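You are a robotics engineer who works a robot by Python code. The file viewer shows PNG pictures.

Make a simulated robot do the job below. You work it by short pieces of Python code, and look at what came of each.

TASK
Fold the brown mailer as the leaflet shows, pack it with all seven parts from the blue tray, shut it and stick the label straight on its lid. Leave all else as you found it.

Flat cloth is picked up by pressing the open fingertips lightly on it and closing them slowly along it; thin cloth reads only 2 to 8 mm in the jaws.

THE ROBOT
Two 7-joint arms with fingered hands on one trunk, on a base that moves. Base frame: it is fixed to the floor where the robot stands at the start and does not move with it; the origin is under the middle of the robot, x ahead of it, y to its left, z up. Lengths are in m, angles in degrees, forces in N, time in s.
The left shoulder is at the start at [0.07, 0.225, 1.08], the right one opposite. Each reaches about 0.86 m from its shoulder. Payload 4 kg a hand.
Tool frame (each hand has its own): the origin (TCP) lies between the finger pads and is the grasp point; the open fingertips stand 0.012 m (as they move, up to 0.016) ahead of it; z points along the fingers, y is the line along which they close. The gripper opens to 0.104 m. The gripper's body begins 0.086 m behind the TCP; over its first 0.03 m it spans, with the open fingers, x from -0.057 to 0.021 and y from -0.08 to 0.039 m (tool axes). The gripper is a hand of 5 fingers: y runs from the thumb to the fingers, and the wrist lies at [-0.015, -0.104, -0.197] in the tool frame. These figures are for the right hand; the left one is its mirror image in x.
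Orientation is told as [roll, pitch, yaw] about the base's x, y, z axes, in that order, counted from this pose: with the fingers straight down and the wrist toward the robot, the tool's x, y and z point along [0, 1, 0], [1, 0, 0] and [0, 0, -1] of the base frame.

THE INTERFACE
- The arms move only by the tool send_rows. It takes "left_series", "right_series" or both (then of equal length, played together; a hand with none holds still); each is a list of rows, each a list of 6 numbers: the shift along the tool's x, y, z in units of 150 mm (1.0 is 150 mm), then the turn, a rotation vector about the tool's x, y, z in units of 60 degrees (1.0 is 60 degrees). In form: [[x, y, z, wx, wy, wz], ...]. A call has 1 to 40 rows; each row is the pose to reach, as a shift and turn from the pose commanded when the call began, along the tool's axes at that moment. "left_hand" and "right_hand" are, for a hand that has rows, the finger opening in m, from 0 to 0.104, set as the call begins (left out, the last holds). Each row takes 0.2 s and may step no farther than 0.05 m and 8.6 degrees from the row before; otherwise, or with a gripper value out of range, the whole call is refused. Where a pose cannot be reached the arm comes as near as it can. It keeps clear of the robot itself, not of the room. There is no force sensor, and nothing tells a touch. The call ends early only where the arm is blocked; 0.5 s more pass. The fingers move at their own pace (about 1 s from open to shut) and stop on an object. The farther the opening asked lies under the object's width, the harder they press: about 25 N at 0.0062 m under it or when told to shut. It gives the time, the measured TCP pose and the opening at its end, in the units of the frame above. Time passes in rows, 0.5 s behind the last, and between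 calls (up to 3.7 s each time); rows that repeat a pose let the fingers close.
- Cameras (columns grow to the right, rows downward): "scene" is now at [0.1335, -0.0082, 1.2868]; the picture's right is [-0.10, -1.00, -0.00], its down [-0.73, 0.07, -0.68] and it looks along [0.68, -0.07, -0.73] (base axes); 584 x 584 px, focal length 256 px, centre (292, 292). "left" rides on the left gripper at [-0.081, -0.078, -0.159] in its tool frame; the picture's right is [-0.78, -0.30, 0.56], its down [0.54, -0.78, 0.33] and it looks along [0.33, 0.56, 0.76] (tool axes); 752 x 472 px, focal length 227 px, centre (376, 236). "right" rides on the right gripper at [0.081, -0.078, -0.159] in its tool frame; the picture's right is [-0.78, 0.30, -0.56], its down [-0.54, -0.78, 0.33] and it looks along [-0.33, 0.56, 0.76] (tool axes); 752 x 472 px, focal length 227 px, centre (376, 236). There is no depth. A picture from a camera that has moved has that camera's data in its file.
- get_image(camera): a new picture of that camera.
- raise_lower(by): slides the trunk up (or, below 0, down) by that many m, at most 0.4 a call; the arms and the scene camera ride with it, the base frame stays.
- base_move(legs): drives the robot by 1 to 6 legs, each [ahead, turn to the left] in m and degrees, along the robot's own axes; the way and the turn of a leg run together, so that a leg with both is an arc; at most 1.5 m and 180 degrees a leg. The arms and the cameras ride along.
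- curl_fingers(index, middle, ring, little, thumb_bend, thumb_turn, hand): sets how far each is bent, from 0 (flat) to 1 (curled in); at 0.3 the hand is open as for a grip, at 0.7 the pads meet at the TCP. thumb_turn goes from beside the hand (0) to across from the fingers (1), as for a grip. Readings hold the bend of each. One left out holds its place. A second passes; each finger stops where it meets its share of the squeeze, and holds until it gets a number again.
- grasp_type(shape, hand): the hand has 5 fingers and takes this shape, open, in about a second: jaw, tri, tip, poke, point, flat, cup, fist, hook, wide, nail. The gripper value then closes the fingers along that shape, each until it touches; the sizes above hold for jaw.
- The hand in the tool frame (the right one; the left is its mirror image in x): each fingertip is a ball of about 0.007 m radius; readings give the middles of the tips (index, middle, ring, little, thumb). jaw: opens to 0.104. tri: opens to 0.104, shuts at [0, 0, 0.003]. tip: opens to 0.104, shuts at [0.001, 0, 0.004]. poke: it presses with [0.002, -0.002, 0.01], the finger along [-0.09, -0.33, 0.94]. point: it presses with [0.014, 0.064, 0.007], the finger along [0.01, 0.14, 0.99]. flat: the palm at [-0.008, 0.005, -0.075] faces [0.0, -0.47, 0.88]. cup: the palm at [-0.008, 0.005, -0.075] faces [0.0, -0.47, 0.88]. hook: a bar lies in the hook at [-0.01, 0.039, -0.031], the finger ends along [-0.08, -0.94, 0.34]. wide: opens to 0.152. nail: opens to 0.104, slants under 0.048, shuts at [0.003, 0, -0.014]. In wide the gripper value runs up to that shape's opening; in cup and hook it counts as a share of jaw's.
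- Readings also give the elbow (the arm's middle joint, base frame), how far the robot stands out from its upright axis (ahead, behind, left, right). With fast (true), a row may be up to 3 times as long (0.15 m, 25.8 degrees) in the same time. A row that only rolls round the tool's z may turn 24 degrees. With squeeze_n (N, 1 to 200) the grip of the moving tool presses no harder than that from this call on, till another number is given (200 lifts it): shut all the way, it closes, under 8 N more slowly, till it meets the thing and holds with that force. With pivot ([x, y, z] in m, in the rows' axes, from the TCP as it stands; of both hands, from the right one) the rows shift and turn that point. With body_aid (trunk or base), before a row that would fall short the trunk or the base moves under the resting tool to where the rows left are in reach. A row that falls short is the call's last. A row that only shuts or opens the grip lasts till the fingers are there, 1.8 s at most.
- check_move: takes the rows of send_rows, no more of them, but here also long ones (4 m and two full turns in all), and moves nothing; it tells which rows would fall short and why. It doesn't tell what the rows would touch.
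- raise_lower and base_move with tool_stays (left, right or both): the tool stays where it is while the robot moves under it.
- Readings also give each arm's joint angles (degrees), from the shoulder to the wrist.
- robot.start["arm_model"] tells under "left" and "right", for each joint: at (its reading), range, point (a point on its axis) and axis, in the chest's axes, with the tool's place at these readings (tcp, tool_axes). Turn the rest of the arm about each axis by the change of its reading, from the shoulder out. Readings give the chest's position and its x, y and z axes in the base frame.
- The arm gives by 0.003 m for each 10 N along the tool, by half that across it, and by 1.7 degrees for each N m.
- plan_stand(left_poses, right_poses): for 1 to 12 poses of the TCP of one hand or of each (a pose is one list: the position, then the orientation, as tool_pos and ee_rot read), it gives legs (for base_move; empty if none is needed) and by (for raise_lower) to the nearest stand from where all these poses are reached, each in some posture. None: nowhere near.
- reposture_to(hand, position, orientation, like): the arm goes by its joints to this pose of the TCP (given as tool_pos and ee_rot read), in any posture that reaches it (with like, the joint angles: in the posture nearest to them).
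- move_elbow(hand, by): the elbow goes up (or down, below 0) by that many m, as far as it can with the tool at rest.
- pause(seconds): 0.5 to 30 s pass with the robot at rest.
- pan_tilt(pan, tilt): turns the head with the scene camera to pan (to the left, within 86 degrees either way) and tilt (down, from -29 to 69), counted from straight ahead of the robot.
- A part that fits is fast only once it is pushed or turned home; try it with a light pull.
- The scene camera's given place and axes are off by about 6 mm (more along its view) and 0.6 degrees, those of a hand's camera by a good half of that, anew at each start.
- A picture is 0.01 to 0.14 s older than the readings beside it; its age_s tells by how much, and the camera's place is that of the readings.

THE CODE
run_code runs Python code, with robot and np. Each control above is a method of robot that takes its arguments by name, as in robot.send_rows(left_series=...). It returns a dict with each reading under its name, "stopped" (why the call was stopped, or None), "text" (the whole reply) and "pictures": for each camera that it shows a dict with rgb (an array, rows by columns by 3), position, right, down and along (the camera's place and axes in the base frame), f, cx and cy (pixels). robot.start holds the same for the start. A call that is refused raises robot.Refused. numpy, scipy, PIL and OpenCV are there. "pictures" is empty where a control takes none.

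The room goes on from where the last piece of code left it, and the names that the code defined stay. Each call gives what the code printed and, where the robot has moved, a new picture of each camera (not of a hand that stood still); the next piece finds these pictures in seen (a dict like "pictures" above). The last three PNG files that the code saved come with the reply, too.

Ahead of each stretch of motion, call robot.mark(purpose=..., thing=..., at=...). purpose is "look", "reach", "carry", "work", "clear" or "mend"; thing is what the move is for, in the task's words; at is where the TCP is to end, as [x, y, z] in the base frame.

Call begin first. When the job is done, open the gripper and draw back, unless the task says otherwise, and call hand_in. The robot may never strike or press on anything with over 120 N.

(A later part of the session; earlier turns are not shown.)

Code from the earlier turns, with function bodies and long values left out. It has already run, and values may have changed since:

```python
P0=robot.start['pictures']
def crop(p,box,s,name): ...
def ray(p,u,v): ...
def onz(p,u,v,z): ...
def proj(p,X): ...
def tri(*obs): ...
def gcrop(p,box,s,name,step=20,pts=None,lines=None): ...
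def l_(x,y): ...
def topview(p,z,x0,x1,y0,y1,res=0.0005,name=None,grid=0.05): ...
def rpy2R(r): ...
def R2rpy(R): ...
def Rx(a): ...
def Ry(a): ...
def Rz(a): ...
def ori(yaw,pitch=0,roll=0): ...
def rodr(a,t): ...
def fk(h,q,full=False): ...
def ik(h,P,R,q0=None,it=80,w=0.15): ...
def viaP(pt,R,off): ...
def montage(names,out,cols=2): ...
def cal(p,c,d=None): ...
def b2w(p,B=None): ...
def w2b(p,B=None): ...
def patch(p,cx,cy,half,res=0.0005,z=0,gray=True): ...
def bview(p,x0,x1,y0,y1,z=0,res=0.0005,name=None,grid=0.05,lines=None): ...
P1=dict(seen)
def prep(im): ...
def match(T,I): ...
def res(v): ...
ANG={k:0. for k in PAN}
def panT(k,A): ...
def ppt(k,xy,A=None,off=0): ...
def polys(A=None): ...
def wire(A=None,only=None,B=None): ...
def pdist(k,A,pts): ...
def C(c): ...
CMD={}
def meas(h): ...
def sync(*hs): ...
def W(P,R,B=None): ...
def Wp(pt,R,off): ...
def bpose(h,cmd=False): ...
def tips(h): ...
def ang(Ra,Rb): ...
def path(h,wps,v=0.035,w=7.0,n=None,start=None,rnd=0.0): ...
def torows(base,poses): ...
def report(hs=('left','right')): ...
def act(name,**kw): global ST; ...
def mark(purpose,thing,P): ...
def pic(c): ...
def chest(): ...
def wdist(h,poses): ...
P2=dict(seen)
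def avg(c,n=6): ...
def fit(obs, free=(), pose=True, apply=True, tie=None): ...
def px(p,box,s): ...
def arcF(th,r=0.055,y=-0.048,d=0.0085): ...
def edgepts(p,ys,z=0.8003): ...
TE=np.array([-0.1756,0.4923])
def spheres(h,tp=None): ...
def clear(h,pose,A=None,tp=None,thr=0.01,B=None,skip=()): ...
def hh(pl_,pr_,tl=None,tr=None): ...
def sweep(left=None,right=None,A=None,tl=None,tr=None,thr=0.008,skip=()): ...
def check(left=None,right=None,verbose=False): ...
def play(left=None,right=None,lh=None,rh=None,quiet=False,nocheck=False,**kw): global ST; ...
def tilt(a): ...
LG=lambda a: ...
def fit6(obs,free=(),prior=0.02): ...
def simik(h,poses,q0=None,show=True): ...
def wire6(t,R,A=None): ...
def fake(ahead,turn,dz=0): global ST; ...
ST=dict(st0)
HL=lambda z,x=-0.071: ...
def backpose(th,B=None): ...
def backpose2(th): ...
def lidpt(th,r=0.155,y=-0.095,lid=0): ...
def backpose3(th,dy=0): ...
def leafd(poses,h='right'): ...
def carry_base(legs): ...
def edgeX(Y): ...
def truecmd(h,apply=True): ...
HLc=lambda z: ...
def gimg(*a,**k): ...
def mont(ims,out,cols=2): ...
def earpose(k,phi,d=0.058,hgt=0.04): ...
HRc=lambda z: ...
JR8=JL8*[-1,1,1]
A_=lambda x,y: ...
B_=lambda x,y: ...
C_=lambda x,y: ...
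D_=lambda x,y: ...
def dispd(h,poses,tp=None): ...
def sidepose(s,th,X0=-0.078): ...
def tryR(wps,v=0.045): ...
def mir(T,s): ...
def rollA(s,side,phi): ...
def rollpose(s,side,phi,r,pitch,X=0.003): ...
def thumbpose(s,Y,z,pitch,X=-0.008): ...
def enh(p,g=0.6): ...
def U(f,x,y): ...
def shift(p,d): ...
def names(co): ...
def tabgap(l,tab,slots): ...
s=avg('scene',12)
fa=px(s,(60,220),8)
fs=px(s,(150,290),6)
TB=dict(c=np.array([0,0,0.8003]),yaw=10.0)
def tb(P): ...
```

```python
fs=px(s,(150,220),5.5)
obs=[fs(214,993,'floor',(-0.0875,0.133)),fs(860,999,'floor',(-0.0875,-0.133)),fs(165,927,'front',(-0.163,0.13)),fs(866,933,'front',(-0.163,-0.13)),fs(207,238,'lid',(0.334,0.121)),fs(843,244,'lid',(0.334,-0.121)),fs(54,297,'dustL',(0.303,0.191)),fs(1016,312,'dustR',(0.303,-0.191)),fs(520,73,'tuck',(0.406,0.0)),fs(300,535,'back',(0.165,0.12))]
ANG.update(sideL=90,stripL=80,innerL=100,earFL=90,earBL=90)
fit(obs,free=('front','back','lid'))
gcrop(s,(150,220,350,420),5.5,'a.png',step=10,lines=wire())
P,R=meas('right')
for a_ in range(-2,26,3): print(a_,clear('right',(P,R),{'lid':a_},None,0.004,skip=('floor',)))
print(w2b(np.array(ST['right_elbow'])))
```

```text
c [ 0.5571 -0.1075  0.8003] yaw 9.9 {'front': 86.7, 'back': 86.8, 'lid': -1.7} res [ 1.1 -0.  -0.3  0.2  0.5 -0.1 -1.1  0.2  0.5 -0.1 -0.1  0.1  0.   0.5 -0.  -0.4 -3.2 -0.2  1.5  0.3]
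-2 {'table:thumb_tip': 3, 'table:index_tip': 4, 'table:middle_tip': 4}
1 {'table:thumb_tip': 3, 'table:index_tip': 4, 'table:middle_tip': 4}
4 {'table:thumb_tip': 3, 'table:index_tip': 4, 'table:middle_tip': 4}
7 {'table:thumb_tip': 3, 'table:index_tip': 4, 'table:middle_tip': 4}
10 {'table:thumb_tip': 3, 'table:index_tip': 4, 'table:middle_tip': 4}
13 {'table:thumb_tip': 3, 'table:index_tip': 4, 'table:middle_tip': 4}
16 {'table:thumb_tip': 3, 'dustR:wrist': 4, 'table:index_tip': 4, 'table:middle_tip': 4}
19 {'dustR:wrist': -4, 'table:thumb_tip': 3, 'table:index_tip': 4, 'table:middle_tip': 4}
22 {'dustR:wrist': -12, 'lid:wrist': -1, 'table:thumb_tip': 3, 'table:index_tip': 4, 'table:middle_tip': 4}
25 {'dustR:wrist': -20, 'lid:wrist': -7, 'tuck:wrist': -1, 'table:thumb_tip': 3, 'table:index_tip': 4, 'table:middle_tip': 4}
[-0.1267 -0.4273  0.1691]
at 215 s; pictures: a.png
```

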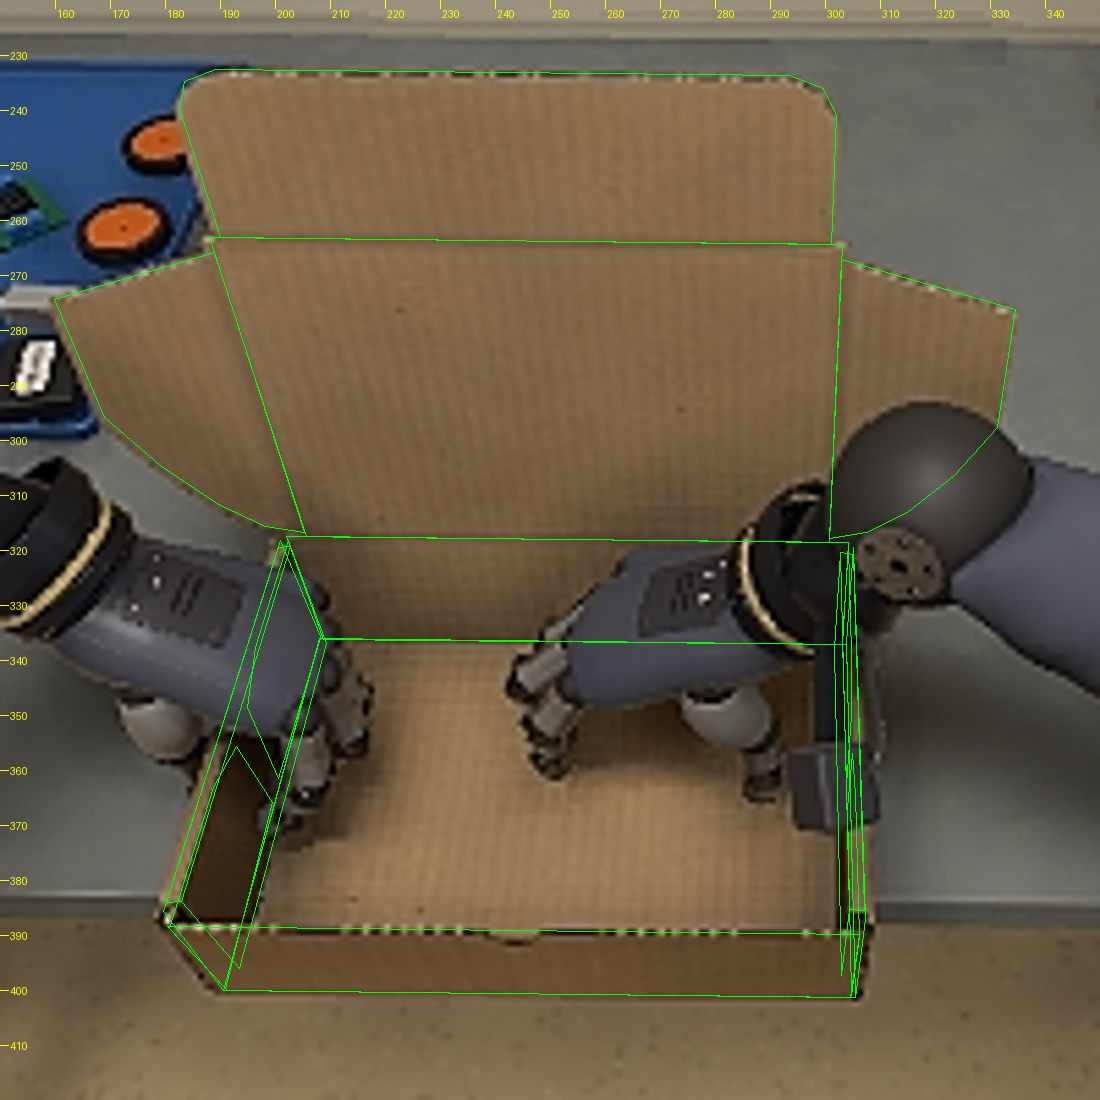

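```python
HS=lambda z:W((0.014,0.035,z),ori(100,0))
for a_ in (-2,1,3,5,7): print(a_,clear('right',HS(0.0135),{'lid':a_},JR8,0.012,skip=('floor',)))
for t in (60,70,75,80,85): print('tuck',t,{k:v for k,v in clear('right',HS(0.0135),{'lid':5,'tuck':t},JR8,0.008,skip=('floor',)).items() if 'table' not in k})
J6=np.array([[0.006,0.037,0.004],[-0.0107,0.037,0.004],[-0.0275,0.038,0],[-0.0425,0.038,-0.013],[0,-0.0375,0.003]]);L6=mir(J6,1)
def dustpose(s,th,lid,u=0.10,r=0.052,yaw=62,pitch=42,T=None):
    T=J6 if T is None else T;n='L' if s>0 else 'R'
    p=ppt('dust'+n,(0.165+u,s*(0.121+r)),{'dust'+n:th,'lid':lid},-0.0082)
    return Wp(p,ori(-s*yaw,pitch),mir(T,s)[0])
DL=[(-14,-2,0.052),(0,0,0.052),(16,4,0.052),(33,5,0.052),(50,5,0.052),(66,5,0.052),(82,2,0.052),(96,-1,0.052)]
for th,li,r_ in DL:
    p=dustpose(1,th,li,r=r_)
    print(th,np.round(w2b(p[0]),3),clear('left',p,{'dustL':max(th,0),'lid':li},L6,0.006),hh(p,HS(0.0135),L6,JR8))
_=simik('left',[dustpose(1,th,li,r=r_) for th,li,r_ in DL])
_=simik('right',[HS(0.03),HS(0.006)])
```

```text
-2 {'table:middle_tip': 2, 'table:index_tip': 3, 'table:thumb_tip': 3, 'table:ring_tip': 6, 'lid:wrist': 8, 'table:index': 11, 'table:middle': 11}
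1 {'lid:wrist': 1, 'table:middle_tip': 2, 'table:index_tip': 3, 'table:thumb_tip': 3, 'table:ring_tip': 6, 'table:index': 11, 'table:middle': 11}
3 {'lid:wrist': -4, 'table:middle_tip': 2, 'table:index_tip': 3, 'table:thumb_tip': 3, 'table:ring_tip': 6, 'tuck:wrist': 11, 'table:index': 11, 'table:middle': 11}
5 {'lid:wrist': -8, 'table:middle_tip': 2, 'table:index_tip': 3, 'table:thumb_tip': 3, 'tuck:wrist': 6, 'table:ring_tip': 6, 'table:index': 11, 'table:middle': 11}
7 {'lid:wrist': -13, 'tuck:wrist': 2, 'table:middle_tip': 2, 'table:index_tip': 3, 'table:thumb_tip': 3, 'table:ring_tip': 6, 'table:index': 11, 'table:middle': 11}
tuck 60 {'lid:wrist': -8, 'tuck:wrist': 4}
tuck 70 {'lid:wrist': -8, 'tuck:wrist': 0}
tuck 75 {'lid:wrist': -8, 'tuck:wrist': -2}
tuck 80 {'lid:wrist': -8, 'tuck:wrist': -5}
tuck 85 {'lid:wrist': -8, 'tuck:wrist': -8}
-14 [0.112 0.199 0.155] {'dustL:index': -6} (130, 'index_tip', 'palm')
0 [0.096 0.202 0.157] {'dustL:index': -9, 'dustL:index_tip': 0, 'dustL:middle': 5} (128, 'index_tip', 'palm')
16 [0.074 0.203 0.158] {'dustL:index': -7, 'dustL:index_tip': 0} (123, 'index_tip', 'palm')
33 [0.058 0.199 0.157] {'dustL:index': -1, 'dustL:index_tip': 0} (117, 'index_tip', 'palm')
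50 [0.044 0.19  0.157] {'dustL:index_tip': 0, 'dustL:index': 1} (110, 'index_tip', 'palm')
66 [0.035 0.179 0.156] {'dustL:index_tip': 0, 'dustL:index': 2} (101, 'index_tip', 'palm')
82 [0.034 0.166 0.159] {'dustL:index_tip': 0, 'dustL:index': 3} (94, 'index_tip', 'palm')
96 [0.037 0.153 0.161] {'dustL:index_tip': 0, 'dustL:index': 3} (88, 'index_tip', 'palm')
[ 28.  41. -12.  79. 116. -70. -73.] err 0 margin 45 elbow [-0.28  0.36  0.18]
[ 24.  42.  -9.  82. 116. -70. -72.] err 0 margin 45 elbow [-0.29  0.36  0.18]
[ 20.  42.  -5.  87. 116. -70. -71.] err 0 margin 45 elbow [-0.31  0.36  0.17]
[ 16.  42.  -2.  91. 115. -70. -69.] err 0 margin 45 elbow [-0.33  0.36  0.17]
[ 12.  42.   0.  95. 114. -70. -68.] err 0 margin 45 elbow [-0.34  0.35  0.16]
[ 10.  41.   2.  98. 112. -69. -66.] err 0 margin 46 elbow [-0.35  0.35  0.15]
[ 10.  39.   1. 100. 110. -68. -64.] err 0 margin 44 elbow [-0.35  0.34  0.15]
[ 11.  38.   1. 102. 108. -67. -63.] err 0 margin 42 elbow [-0.34  0.34  0.15]
[ 50.  12. -66.  86.  70. -67. -35.] err 0 margin 35 elbow [-0.08 -0.35  0.19]
[ 49.  12. -67.  83.  70. -65. -37.] err 0 margin 35 elbow [-0.09 -0.34  0.19]
at 215 s; pictures: none, as the robot has not moved
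```

```python
HS=lambda z:W((0.012,0.035,z),ori(100,0))
def tuckpose(th,lid,r=0.055,Y=-0.015,yaw=-25,pitch=22):
    p=ppt('tuck',(0.334+r,Y),{'tuck':th,'lid':lid},-0.0082)
    return Wp(p,ori(yaw,pitch),L6[1])
TK=[(-16,-2),(0,0),(14,3),(30,4),(46,4),(60,4),(73,4)]
for th,li in TK:
    p=tuckpose(th,li);print(th,np.round(w2b(p[0]),3),clear('left',p,{'tuck':max(th,0),'lid':li,'dustL':58},L6,0.006),hh(p,HS(0.0135),L6,JR8))
# route
d0=dustpose(1,-24,-2)
la=path('left',[W((-0.01,0.13,0.10),ori(-88,4,-2)),W((0.03,0.235,0.15),ori(-74,24)),W((0.112,0.245,0.155),ori(-64,40)),d0],v=0.035,rnd=0.7)
lb=path('left',[dustpose(1,th,li,r=r_) for th,li,r_ in DL[1:]],start=la[-1],v=0.017)
ra=[CMD['right']]*2+path('right',[HRc(0.024),HS(0.026),HS(0.003)+(0.012,)],v=0.025,rnd=0.5)
print(len(la),len(lb),len(ra))
sweep(la,ra,tl=L6,tr=JR8,skip=('floor',),thr=0.006)
t0=tuckpose(-22,-2)
lc=path('left',[W((0.03,0.20,0.19),ori(-58,38)),W((0.03,0.18,0.30),ori(-48,30)),W((0.06,0.06,0.36),ori(-32,24)),(t0[0]+[0,0,0.045],t0[1]),t0],start=lb[-1],v=0.04,rnd=0.7)
ld=path('left',[tuckpose(*x) for x in TK[1:]],start=lc[-1],v=0.016)
for i,p in enumerate(lc): print(i,clear('left',p,{'dustL':75 if i<1 else 59},L6,0.012))
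print(wdist('left',la+lb+lc+ld).round(2))
_=simik('left',(la+lb+lc+ld)[::2])
```

```text
-16 [ 0.097 -0.01   0.286] {'tuck:index': 0} (39, 'thumb_tip', 'wrist')
0 [ 0.075 -0.01   0.293] {'tuck:index': -8, 'tuck:index_tip': -7, 'tuck:middle_tip': 0, 'tuck:middle': 1} (41, 'thumb_tip', 'wrist')
14 [ 0.05  -0.01   0.294] {'tuck:index_tip': -7, 'tuck:index': -6, 'tuck:middle_tip': 0, 'tuck:middle': 4} (45, 'thumb_tip', 'wrist')
30 [ 0.031 -0.01   0.29 ] {'tuck:index_tip': -6, 'tuck:index': -3, 'tuck:middle_tip': 0} (43, 'index_tip', 'wrist')
46 [ 0.017 -0.01   0.282] {'tuck:index_tip': -5, 'tuck:middle_tip': 0, 'tuck:index': 0} (35, 'index_tip', 'wrist')
60 [ 0.008 -0.01   0.272] {'tuck:index_tip': -3, 'tuck:middle_tip': 0, 'tuck:index': 3} (26, 'index_tip', 'wrist')
73 [ 0.001 -0.01   0.262] {'tuck:index_tip': -2, 'tuck:middle_tip': 0, 'tuck:ring_tip': 6, 'tuck:index': 6} (18, 'index_tip', 'wrist')
10 8 8
0 L {} R {'table:middle_tip': -5, 'table:index_tip': -4, 'table:thumb_tip': -4, 'table:ring_tip': -1, 'table:middle': 3, 'table:index': 4} 
1 L {} R {'table:middle_tip': -5, 'table:index_tip': -4, 'table:thumb_tip': -4, 'table:ring_tip': -1, 'table:middle': 3, 'table:index': 4} 
6 L {} R {'table:thumb_tip': 4, 'table:middle_tip': 4, 'table:index_tip': 5} 
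7 L {} R {'table:thumb_tip': -8, 'table:index_tip': -7, 'table:middle_tip': -7, 'table:ring_tip': -4, 'table:middle': 0, 'table:index': 1, 'table:thumb': 4, 'table:ring': 4} 
8 L {} R {'table:thumb_tip': -8, 'table:index_tip': -7, 'table:middle_tip': -7, 'table:ring_tip': -4, 'table:middle': 0, 'table:index': 1, 'table:thumb': 4, 'table:ring': 4} 
9 L {'dustL:index': -2} R {'table:thumb_tip': -8, 'table:index_tip': -7, 'table:middle_tip': -7, 'table:ring_tip': -4, 'table:middle': 0, 'table:index': 1, 'table:thumb': 4, 'table:ring': 4} 
0 {'dustL:index_tip': 9, 'dustL:index': 11}
1 {'dustL:index_tip': 5}
2 {}
3 {}
4 {}
5 {}
6 {}
7 {}
8 {}
9 {'tuck:index_tip': 11}
10 {'tuck:index': 4}
[0.44 0.43 0.44 0.46 0.47 0.5  0.52 0.54 0.54 0.52 0.51 0.5  0.49 0.48 0.47 0.45 0.44 0.44 0.43 0.41 0.39 0.37 0.35 0.33 0.33 0.33 0.34 0.35 0.35 0.34 0.32
 0.31 0.3  0.28 0.27 0.26 0.25]
[ 36.  46. -40. 100.  90. -83. -57.] err 0 margin 32 elbow [-0.26  0.37  0.21]
[ 35.  51. -33. 100. 101. -81. -60.] err 0 margin 34 elbow [-0.28  0.39  0.23]
[ 30.  56. -24.  92. 113. -78. -68.] err 0 margin 37 elbow [-0.31  0.41  0.24]
[ 31.  51. -18.  80. 118. -78. -74.] err 0 margin 37 elbow [-0.29  0.39  0.22]
[ 32.  43. -14.  73. 118. -74. -76.] err 0 margin 41 elbow [-0.27  0.36  0.2 ]
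[ 27.  41. -11.  80. 116. -70. -73.] err 0 margin 45 elbow [-0.28  0.36  0.18]
[ 20.  43.  -6.  87. 116. -70. -71.] err 0 margin 45 elbow [-0.31  0.36  0.18]
[ 13.  43.  -2.  94. 116. -68. -69.] err 0 margin 47 elbow [-0.34  0.36  0.17]
[ 10.  42.  -1. 100. 113. -66. -66.] err 0 margin 44 elbow [-0.35  0.35  0.16]
[ 10.  45.   2. 104. 111. -65. -59.] err 0 margin 40 elbow [-0.36  0.37  0.17]
[ 15.  54.   2. 113. 104. -61. -38.] err 0 margin 31 elbow [-0.35  0.4   0.22]
[ 33.  60. -11. 121.  90. -60. -10.] err 0 margin 23 elbow [-0.31  0.42  0.27]
[ 56.  50. -29. 126.  69. -70.  19.] err 0 margin 18 elbow [-0.23  0.39  0.29]
[ 65.  37. -43. 123.  52. -78.  35.] err 0 margin 21 elbow [-0.16  0.34  0.3 ]
[ 61.  33. -51. 121.  40. -75.  39.] err 0 margin 23 elbow [-0.15  0.32  0.27]
[ 63.  35. -51. 127.  41. -78.  43.] err 0 margin 17 elbow [-0.16  0.33  0.28]
[ 63.  37. -52. 132.  41. -81.  47.] err 0 margin 12 elbow [-0.16  0.34  0.29]
[ 63.  40. -54. 138.  40. -82.  51.] err 0 margin 6 elbow [-0.17  0.35  0.29]
[ 60.  42. -57. 142.  35. -81.  54.] err 0 margin 2 elbow [-0.18  0.36  0.28]
at 215 s; pictures: none, as the robot has not moved
```

```python
d0=dustpose(1,-27,-2)
la=[CMD['left']]+path('left',[W((-0.01,0.13,0.10),ori(-88,4,-2)),W((0.03,0.235,0.15),ori(-74,24)),W((0.114,0.245,0.155),ori(-64,40)),d0],v=0.035,rnd=0.7)
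ra=[CMD['right']]*4+path('right',[(np.r_[meas('right')[0][:2],0.8003+0.026],CMD['right'][1]),HS(0.027),HS(0.003)+(0.012,)],v=0.025,rnd=0.5)
print(len(la),len(ra),[round(hh(a,ra[min(i,len(ra)-1)],L6,JR8)[0]) for i,a in enumerate(la)])
mark("reach","left dust flap of the mailer's lid",d0[0])
play(la,ra,lh=0.06)
l=avg('left');rr=avg('right',10);s=avg('scene')
gcrop(s,(110,220,350,420),5,'a.png',step=10,lines=wire())
gcrop(enh(rr,0.7),(200,0,700,330),2.4,'b.png',step=50)
```

```text
11 10 [52, 65, 85, 115, 131, 142, 147, 142, 156, 157, 137]
t 219.3 rows 11
left box [0.1206 0.1935 0.1541] err mm [-1.4  0.4 -0.4] deg 0.3 gap 0.0592 q [30.1, 40.4, -14.8, 76.6, 116.8, -68.8, -74.4]
right box [0.0132 0.0387 0.0134] err mm [ 1.2  3.7 10.4] deg 1.2 gap 0.0812 q [47.3, 11.4, -64.3, 83.9, 68.6, -66.2, -38.1]
at 219 s; pictures: scene, right, left, a.png, b.png
```

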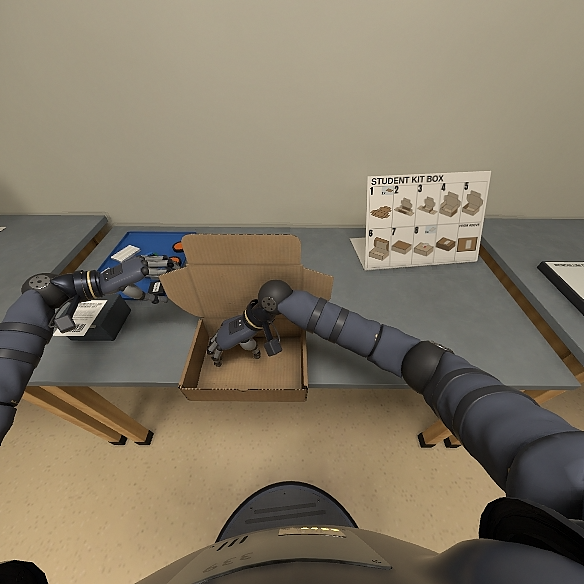

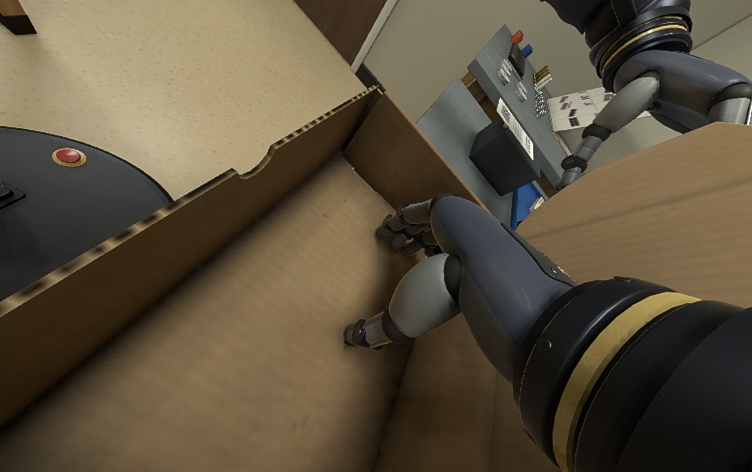

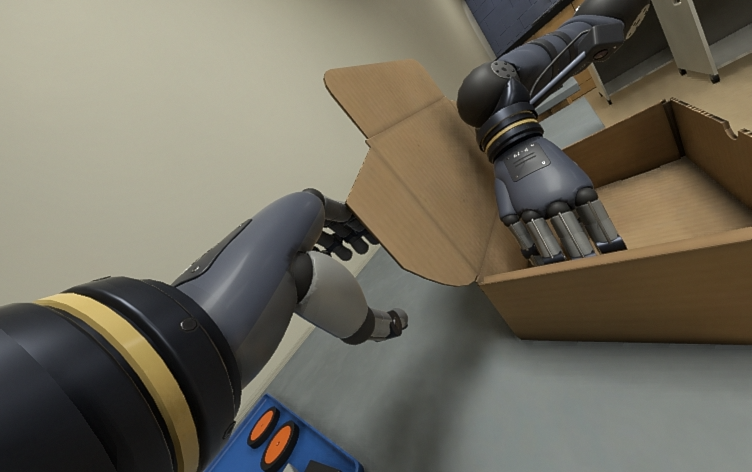

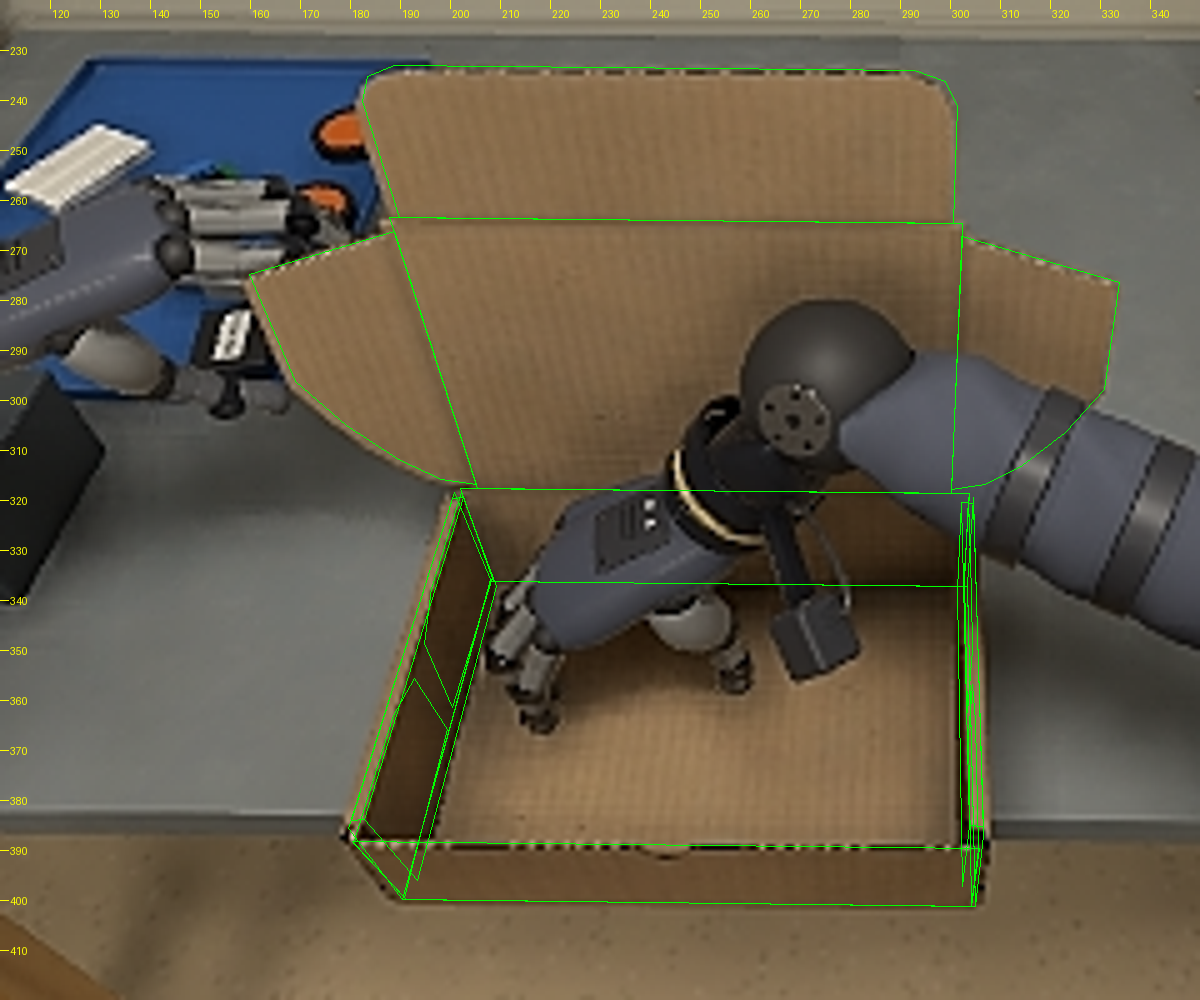

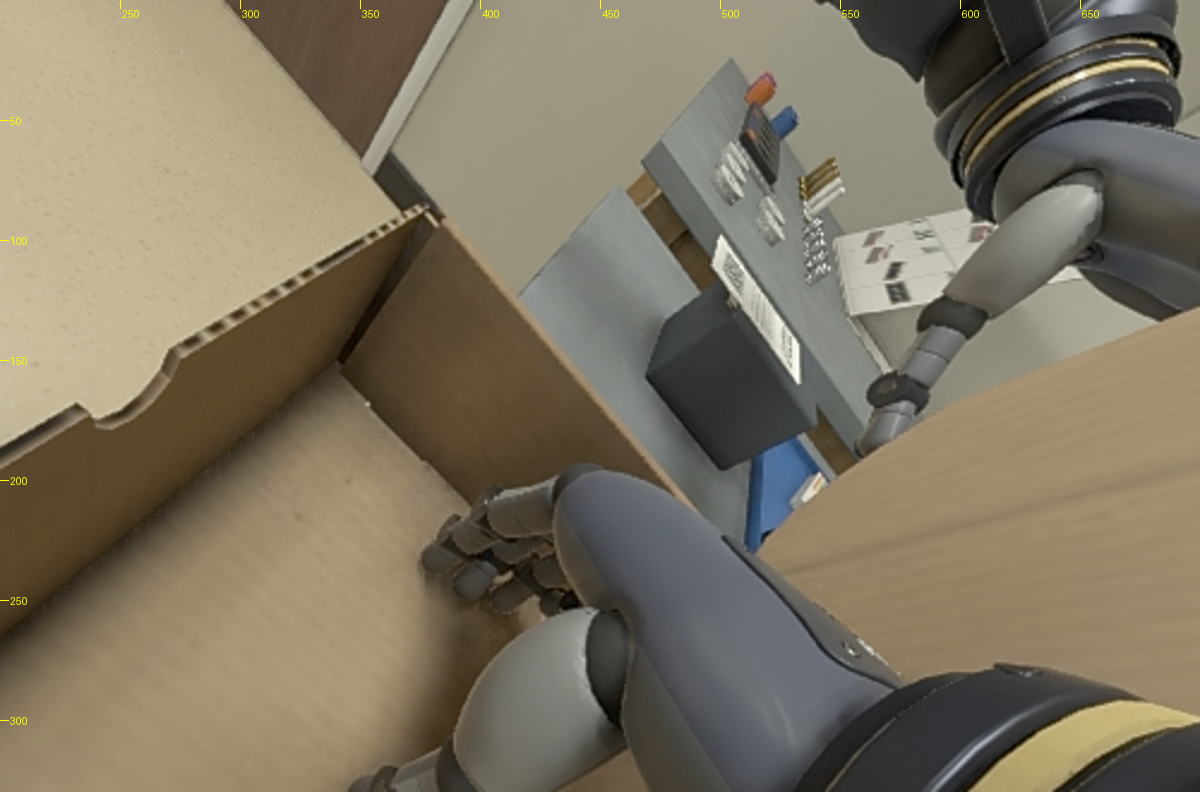

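```python
DL=[(0,0,0.052),(16,3,0.052),(33,4,0.052),(50,4,0.052),(66,4,0.052),(82,2,0.052),(97,-1,0.052)]
lb=path('left',[dustpose(1,th,li,r=r_) for th,li,r_ in DL],v=0.018)
mark("work","left dust flap of the mailer's lid",lb[-1][0])
play(left=lb)
l=avg('left');rr=avg('right');s=avg('scene');report(('right',));print(ST['left_fingertips'])
gcrop(s,(110,220,350,420),5,'a.png',step=10,lines=wire({'dustL':97},only=('dustL','lid','tuck','front')))
gcrop(l,(200,20,650,360),2.5,'b.png',step=50,lines=wire({'dustL':97},only=('dustL','lid','tuck','front')))
```

```text
t 221.2 rows 7
left box [0.0381 0.1541 0.1601] err mm [ 1.1  1.9 -1.3] deg 0.2 gap 0.0581 q [11.3, 47.0, -7.9, 101.1, 117.4, -58.7, -67.5]
right box [0.0134 0.0385 0.0131] err mm [ 1.4  3.5 10.1] deg 0.9 gap 0.0813 q [47.4, 11.4, -64.4, 83.9, 68.4, -66.4, -37.9]
[[-0.0067, 0.0349, 0.0045], [0.0109, 0.0369, 0.0047], [0.0275, 0.0378, 0.0011], [0.0429, 0.0402, -0.0127], [-0.0006, -0.0374, 0.0034]]
at 221 s; pictures: scene, left, a.png, b.png
```

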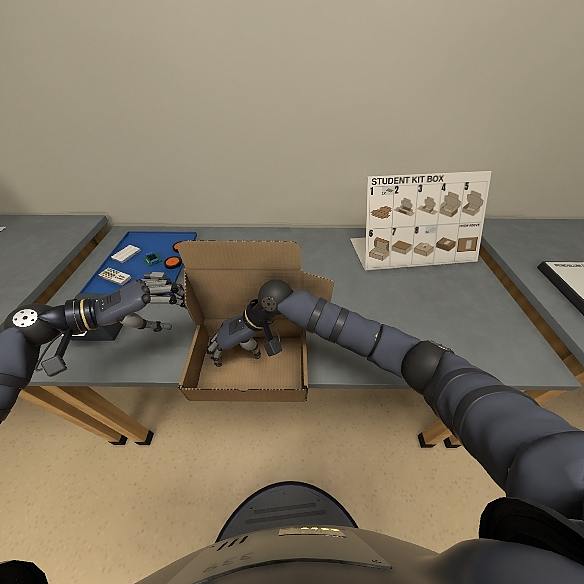

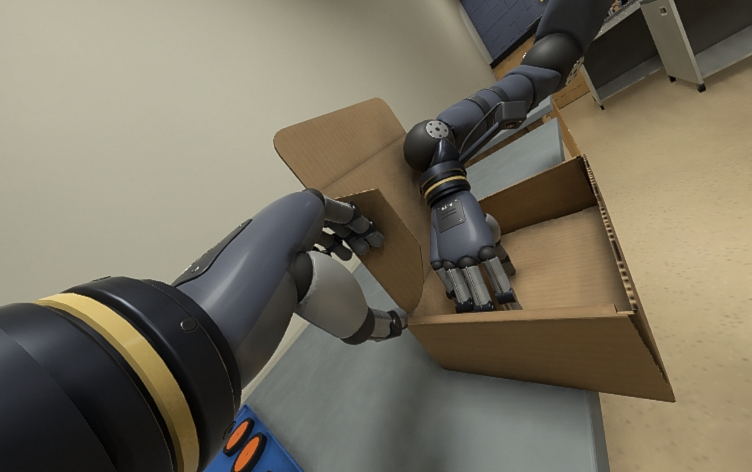

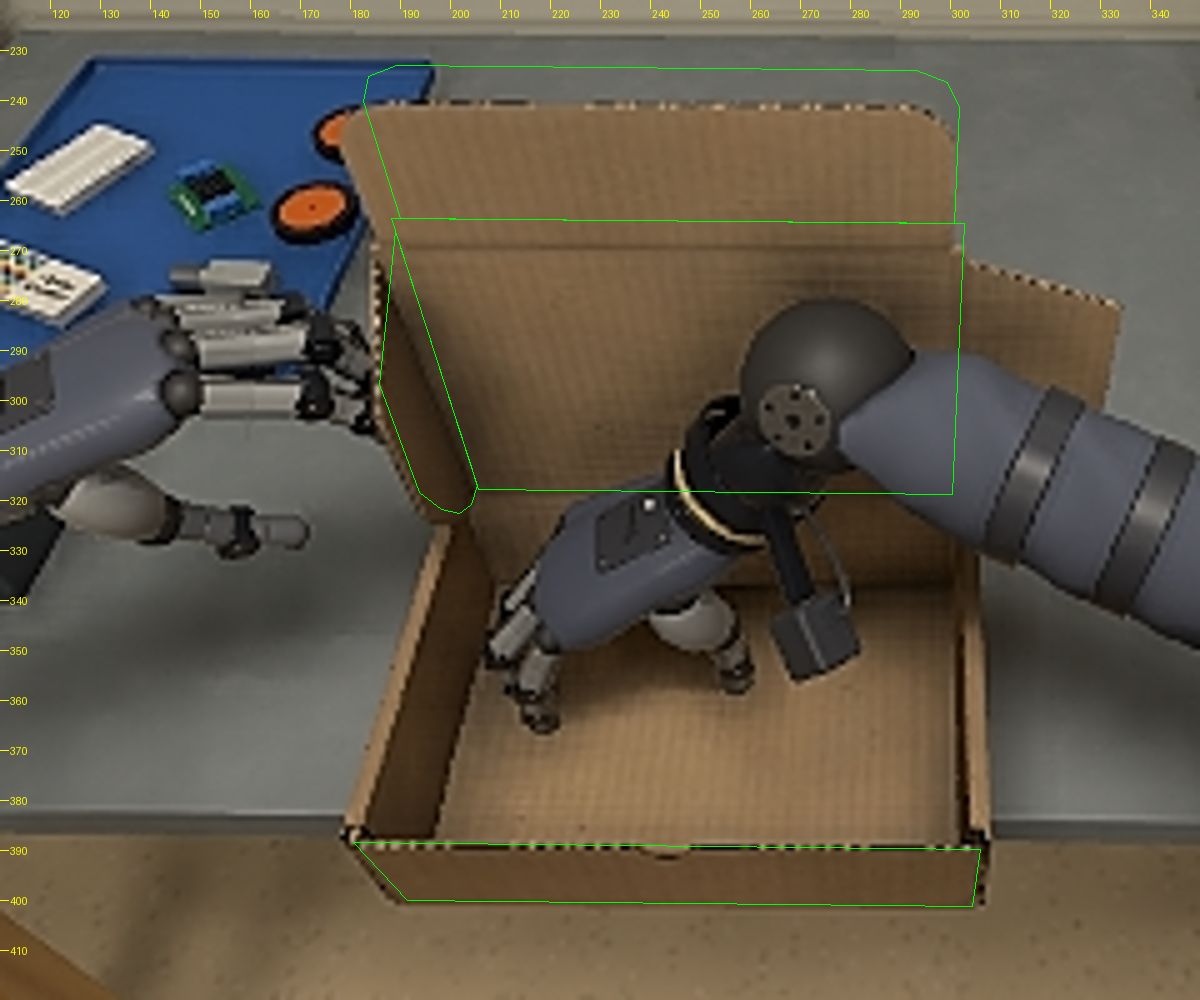

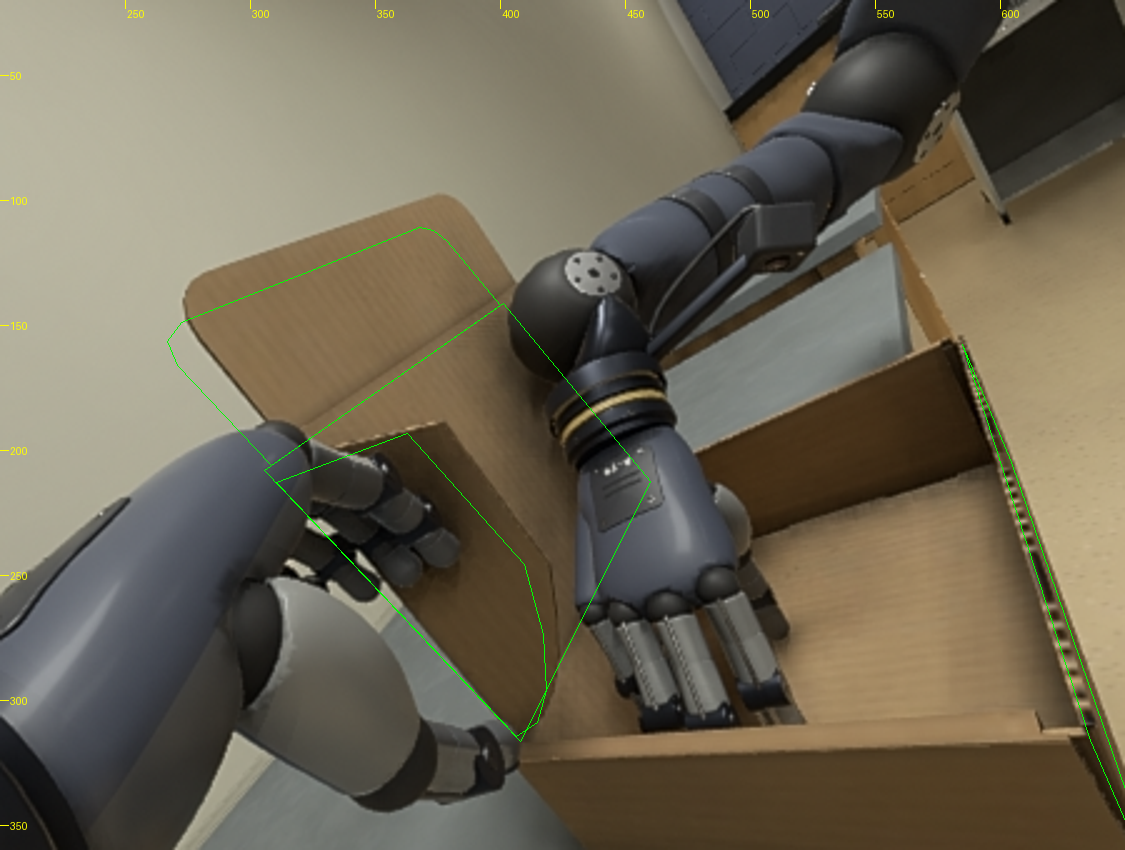

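```python
fs=px(s,(110,220),5);fl=px(l,(200,20),2.5)
fit([fs(640,102,'tuck',(0.406,0.0)),fs(962,250,'lid',(0.334,-0.121)),fs(1121,302,'dustR',(0.303,-0.191)),fl(445,423,'dustL',(0.303,0.191)),fl(550,562,'dustL',(0.239,0.191))],free=('lid','dustL'),pose=False,apply=False)
def tuckpose(th,lid,r=0.055,Y=-0.04,yaw=-30,pitch=22):
    p=ppt('tuck',(0.334+r,Y),{'tuck':th,'lid':lid},-0.0082)
    return Wp(p,ori(yaw,pitch),L6[0])
t0=tuckpose(-16,-2)
lc=path('left',[W((0.032,0.205,0.185),ori(-58,38)),W((0.035,0.185,0.30),ori(-48,30)),W((0.07,0.06,0.36),ori(-34,24)),(t0[0]+[0,0,0.045],t0[1]),t0],v=0.04,rnd=0.7)
for i,p in enumerate(lc): print(i,clear('left',p,{'dustL':75 if i<1 else 59},L6,0.012))
TK=[(0,0,22),(14,3,20),(30,5,17),(46,5,14),(60,5,12),(74,5,10)]
ld=path('left',[tuckpose(a,b,pitch=c_,yaw=-30-(22-c_)*0.8) for a,b,c_ in TK],start=lc[-1],v=0.017)
print(wdist('left',lc+ld).round(2),[hh(p,meas('right'),L6,JR8)[0] for p in ld])
mark("reach","tuck of the mailer's lid",t0[0])
if check(left=lc+ld): play(left=lc)
l=avg('left');s=avg('scene')
gcrop(s,(110,180,350,420),5,'a.png',step=10,lines=wire({'dustL':57},only=('dustL','lid','tuck','front')))
```

```text
c [ 0.5571 -0.1075  0.8003] yaw 9.9 {'lid': 3.3, 'dustL': 102.1} res [ 1.6 -0.7  0.6 -0.8  0.7 -0.1  0.3  0.3  0.6  0.2]
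0 {'dustL:index_tip': 11}
1 {'dustL:index_tip': 5, 'dustL:index': 9}
2 {}
3 {}
4 {}
5 {}
6 {}
7 {}
8 {}
9 {}
10 {}
11 {'tuck:index': 8}
[0.43 0.42 0.4  0.38 0.37 0.35 0.34 0.34 0.35 0.36 0.36 0.36 0.35 0.34 0.32 0.32 0.31 0.31 0.31] [37, 38, 42, 44, 36, 25, 12]
t 224.2 rows 12
left box [ 0.107  -0.0172  0.2852] err mm [ 1.1 -0.3 -0.8] deg 0.2 gap 0.0589 q [60.2, 32.4, -48.5, 118.4, 44.2, -72.1, 32.5]
at 224 s; pictures: scene, left, a.png
```

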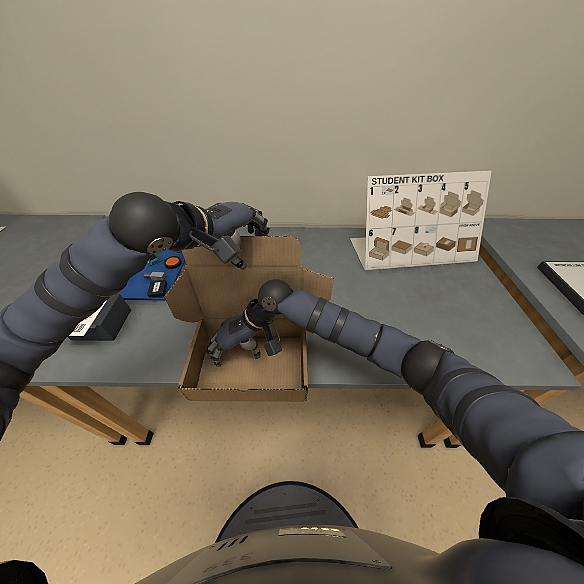

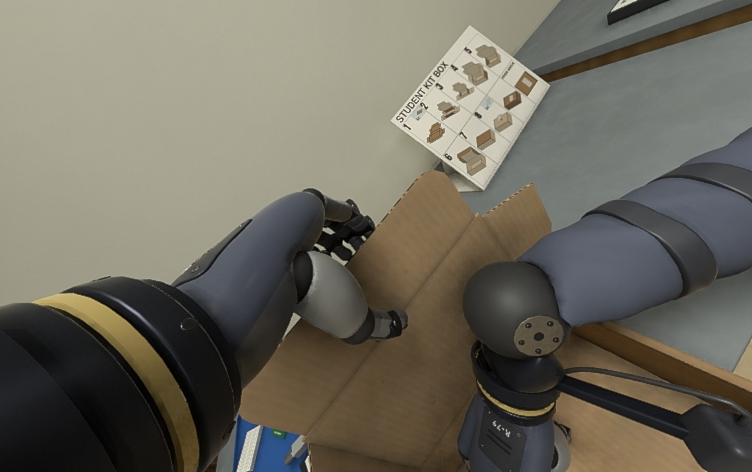

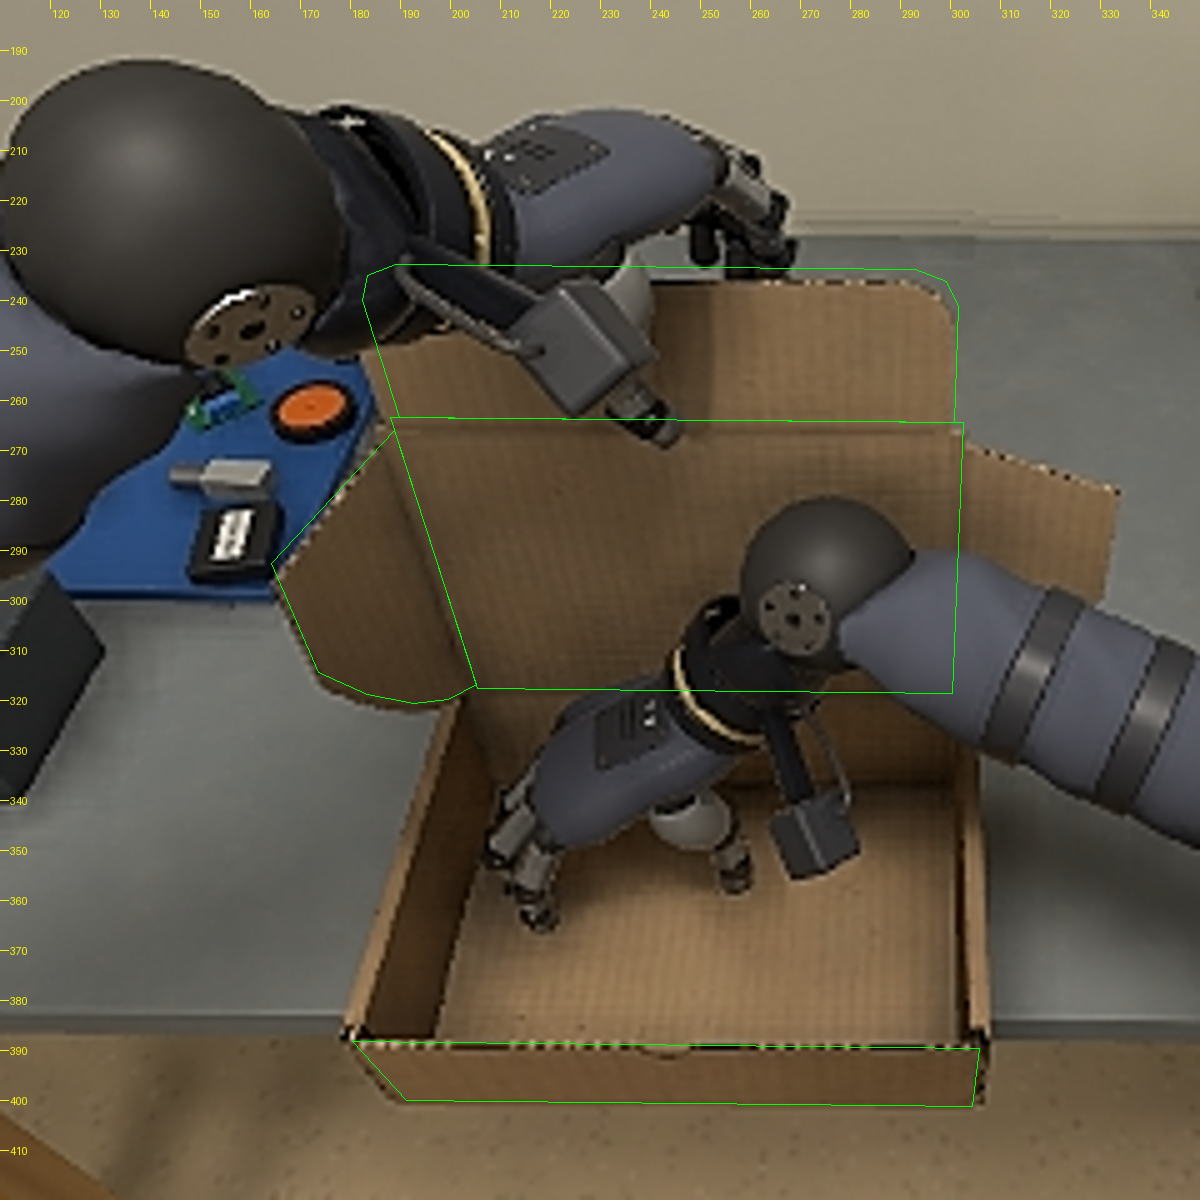

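```python
mark("work","tuck of the mailer's lid",ld[-1][0])
play(left=ld)
l=avg('left');s=avg('scene');report(('right',));print(ST['left_fingertips'])
gcrop(s,(110,180,350,420),5,'a.png',step=10,lines=wire({'dustL':57,'lid':5,'tuck':74},only=('dustL','lid','tuck','front','dustR')))
gcrop(l,(200,100,650,470),2.5,'b.png',step=50,lines=wire({'dustL':57,'lid':5,'tuck':74},only=('lid','tuck','dustR')))
```

```text
t 226.0 rows 7
left box [ 0.0105 -0.013   0.269 ] err mm [ 0.9 -1.3  1.6] deg 0.7 gap 0.0609 q [61.1, 36.7, -47.5, 129.5, 59.0, -82.7, 31.5]
right box [0.013  0.0387 0.0131] err mm [ 1.   3.7 10.1] deg 0.9 gap 0.079 q [47.3, 11.4, -64.3, 84.0, 68.4, -66.2, -37.8]
[[-0.0058, 0.0406, 0.0036], [0.0109, 0.0369, 0.0047], [0.0275, 0.0378, 0.0011], [0.0429, 0.0402, -0.0127], [-0.0006, -0.0374, 0.0034]]
at 226 s; pictures: scene, right, left, a.png, b.png
```

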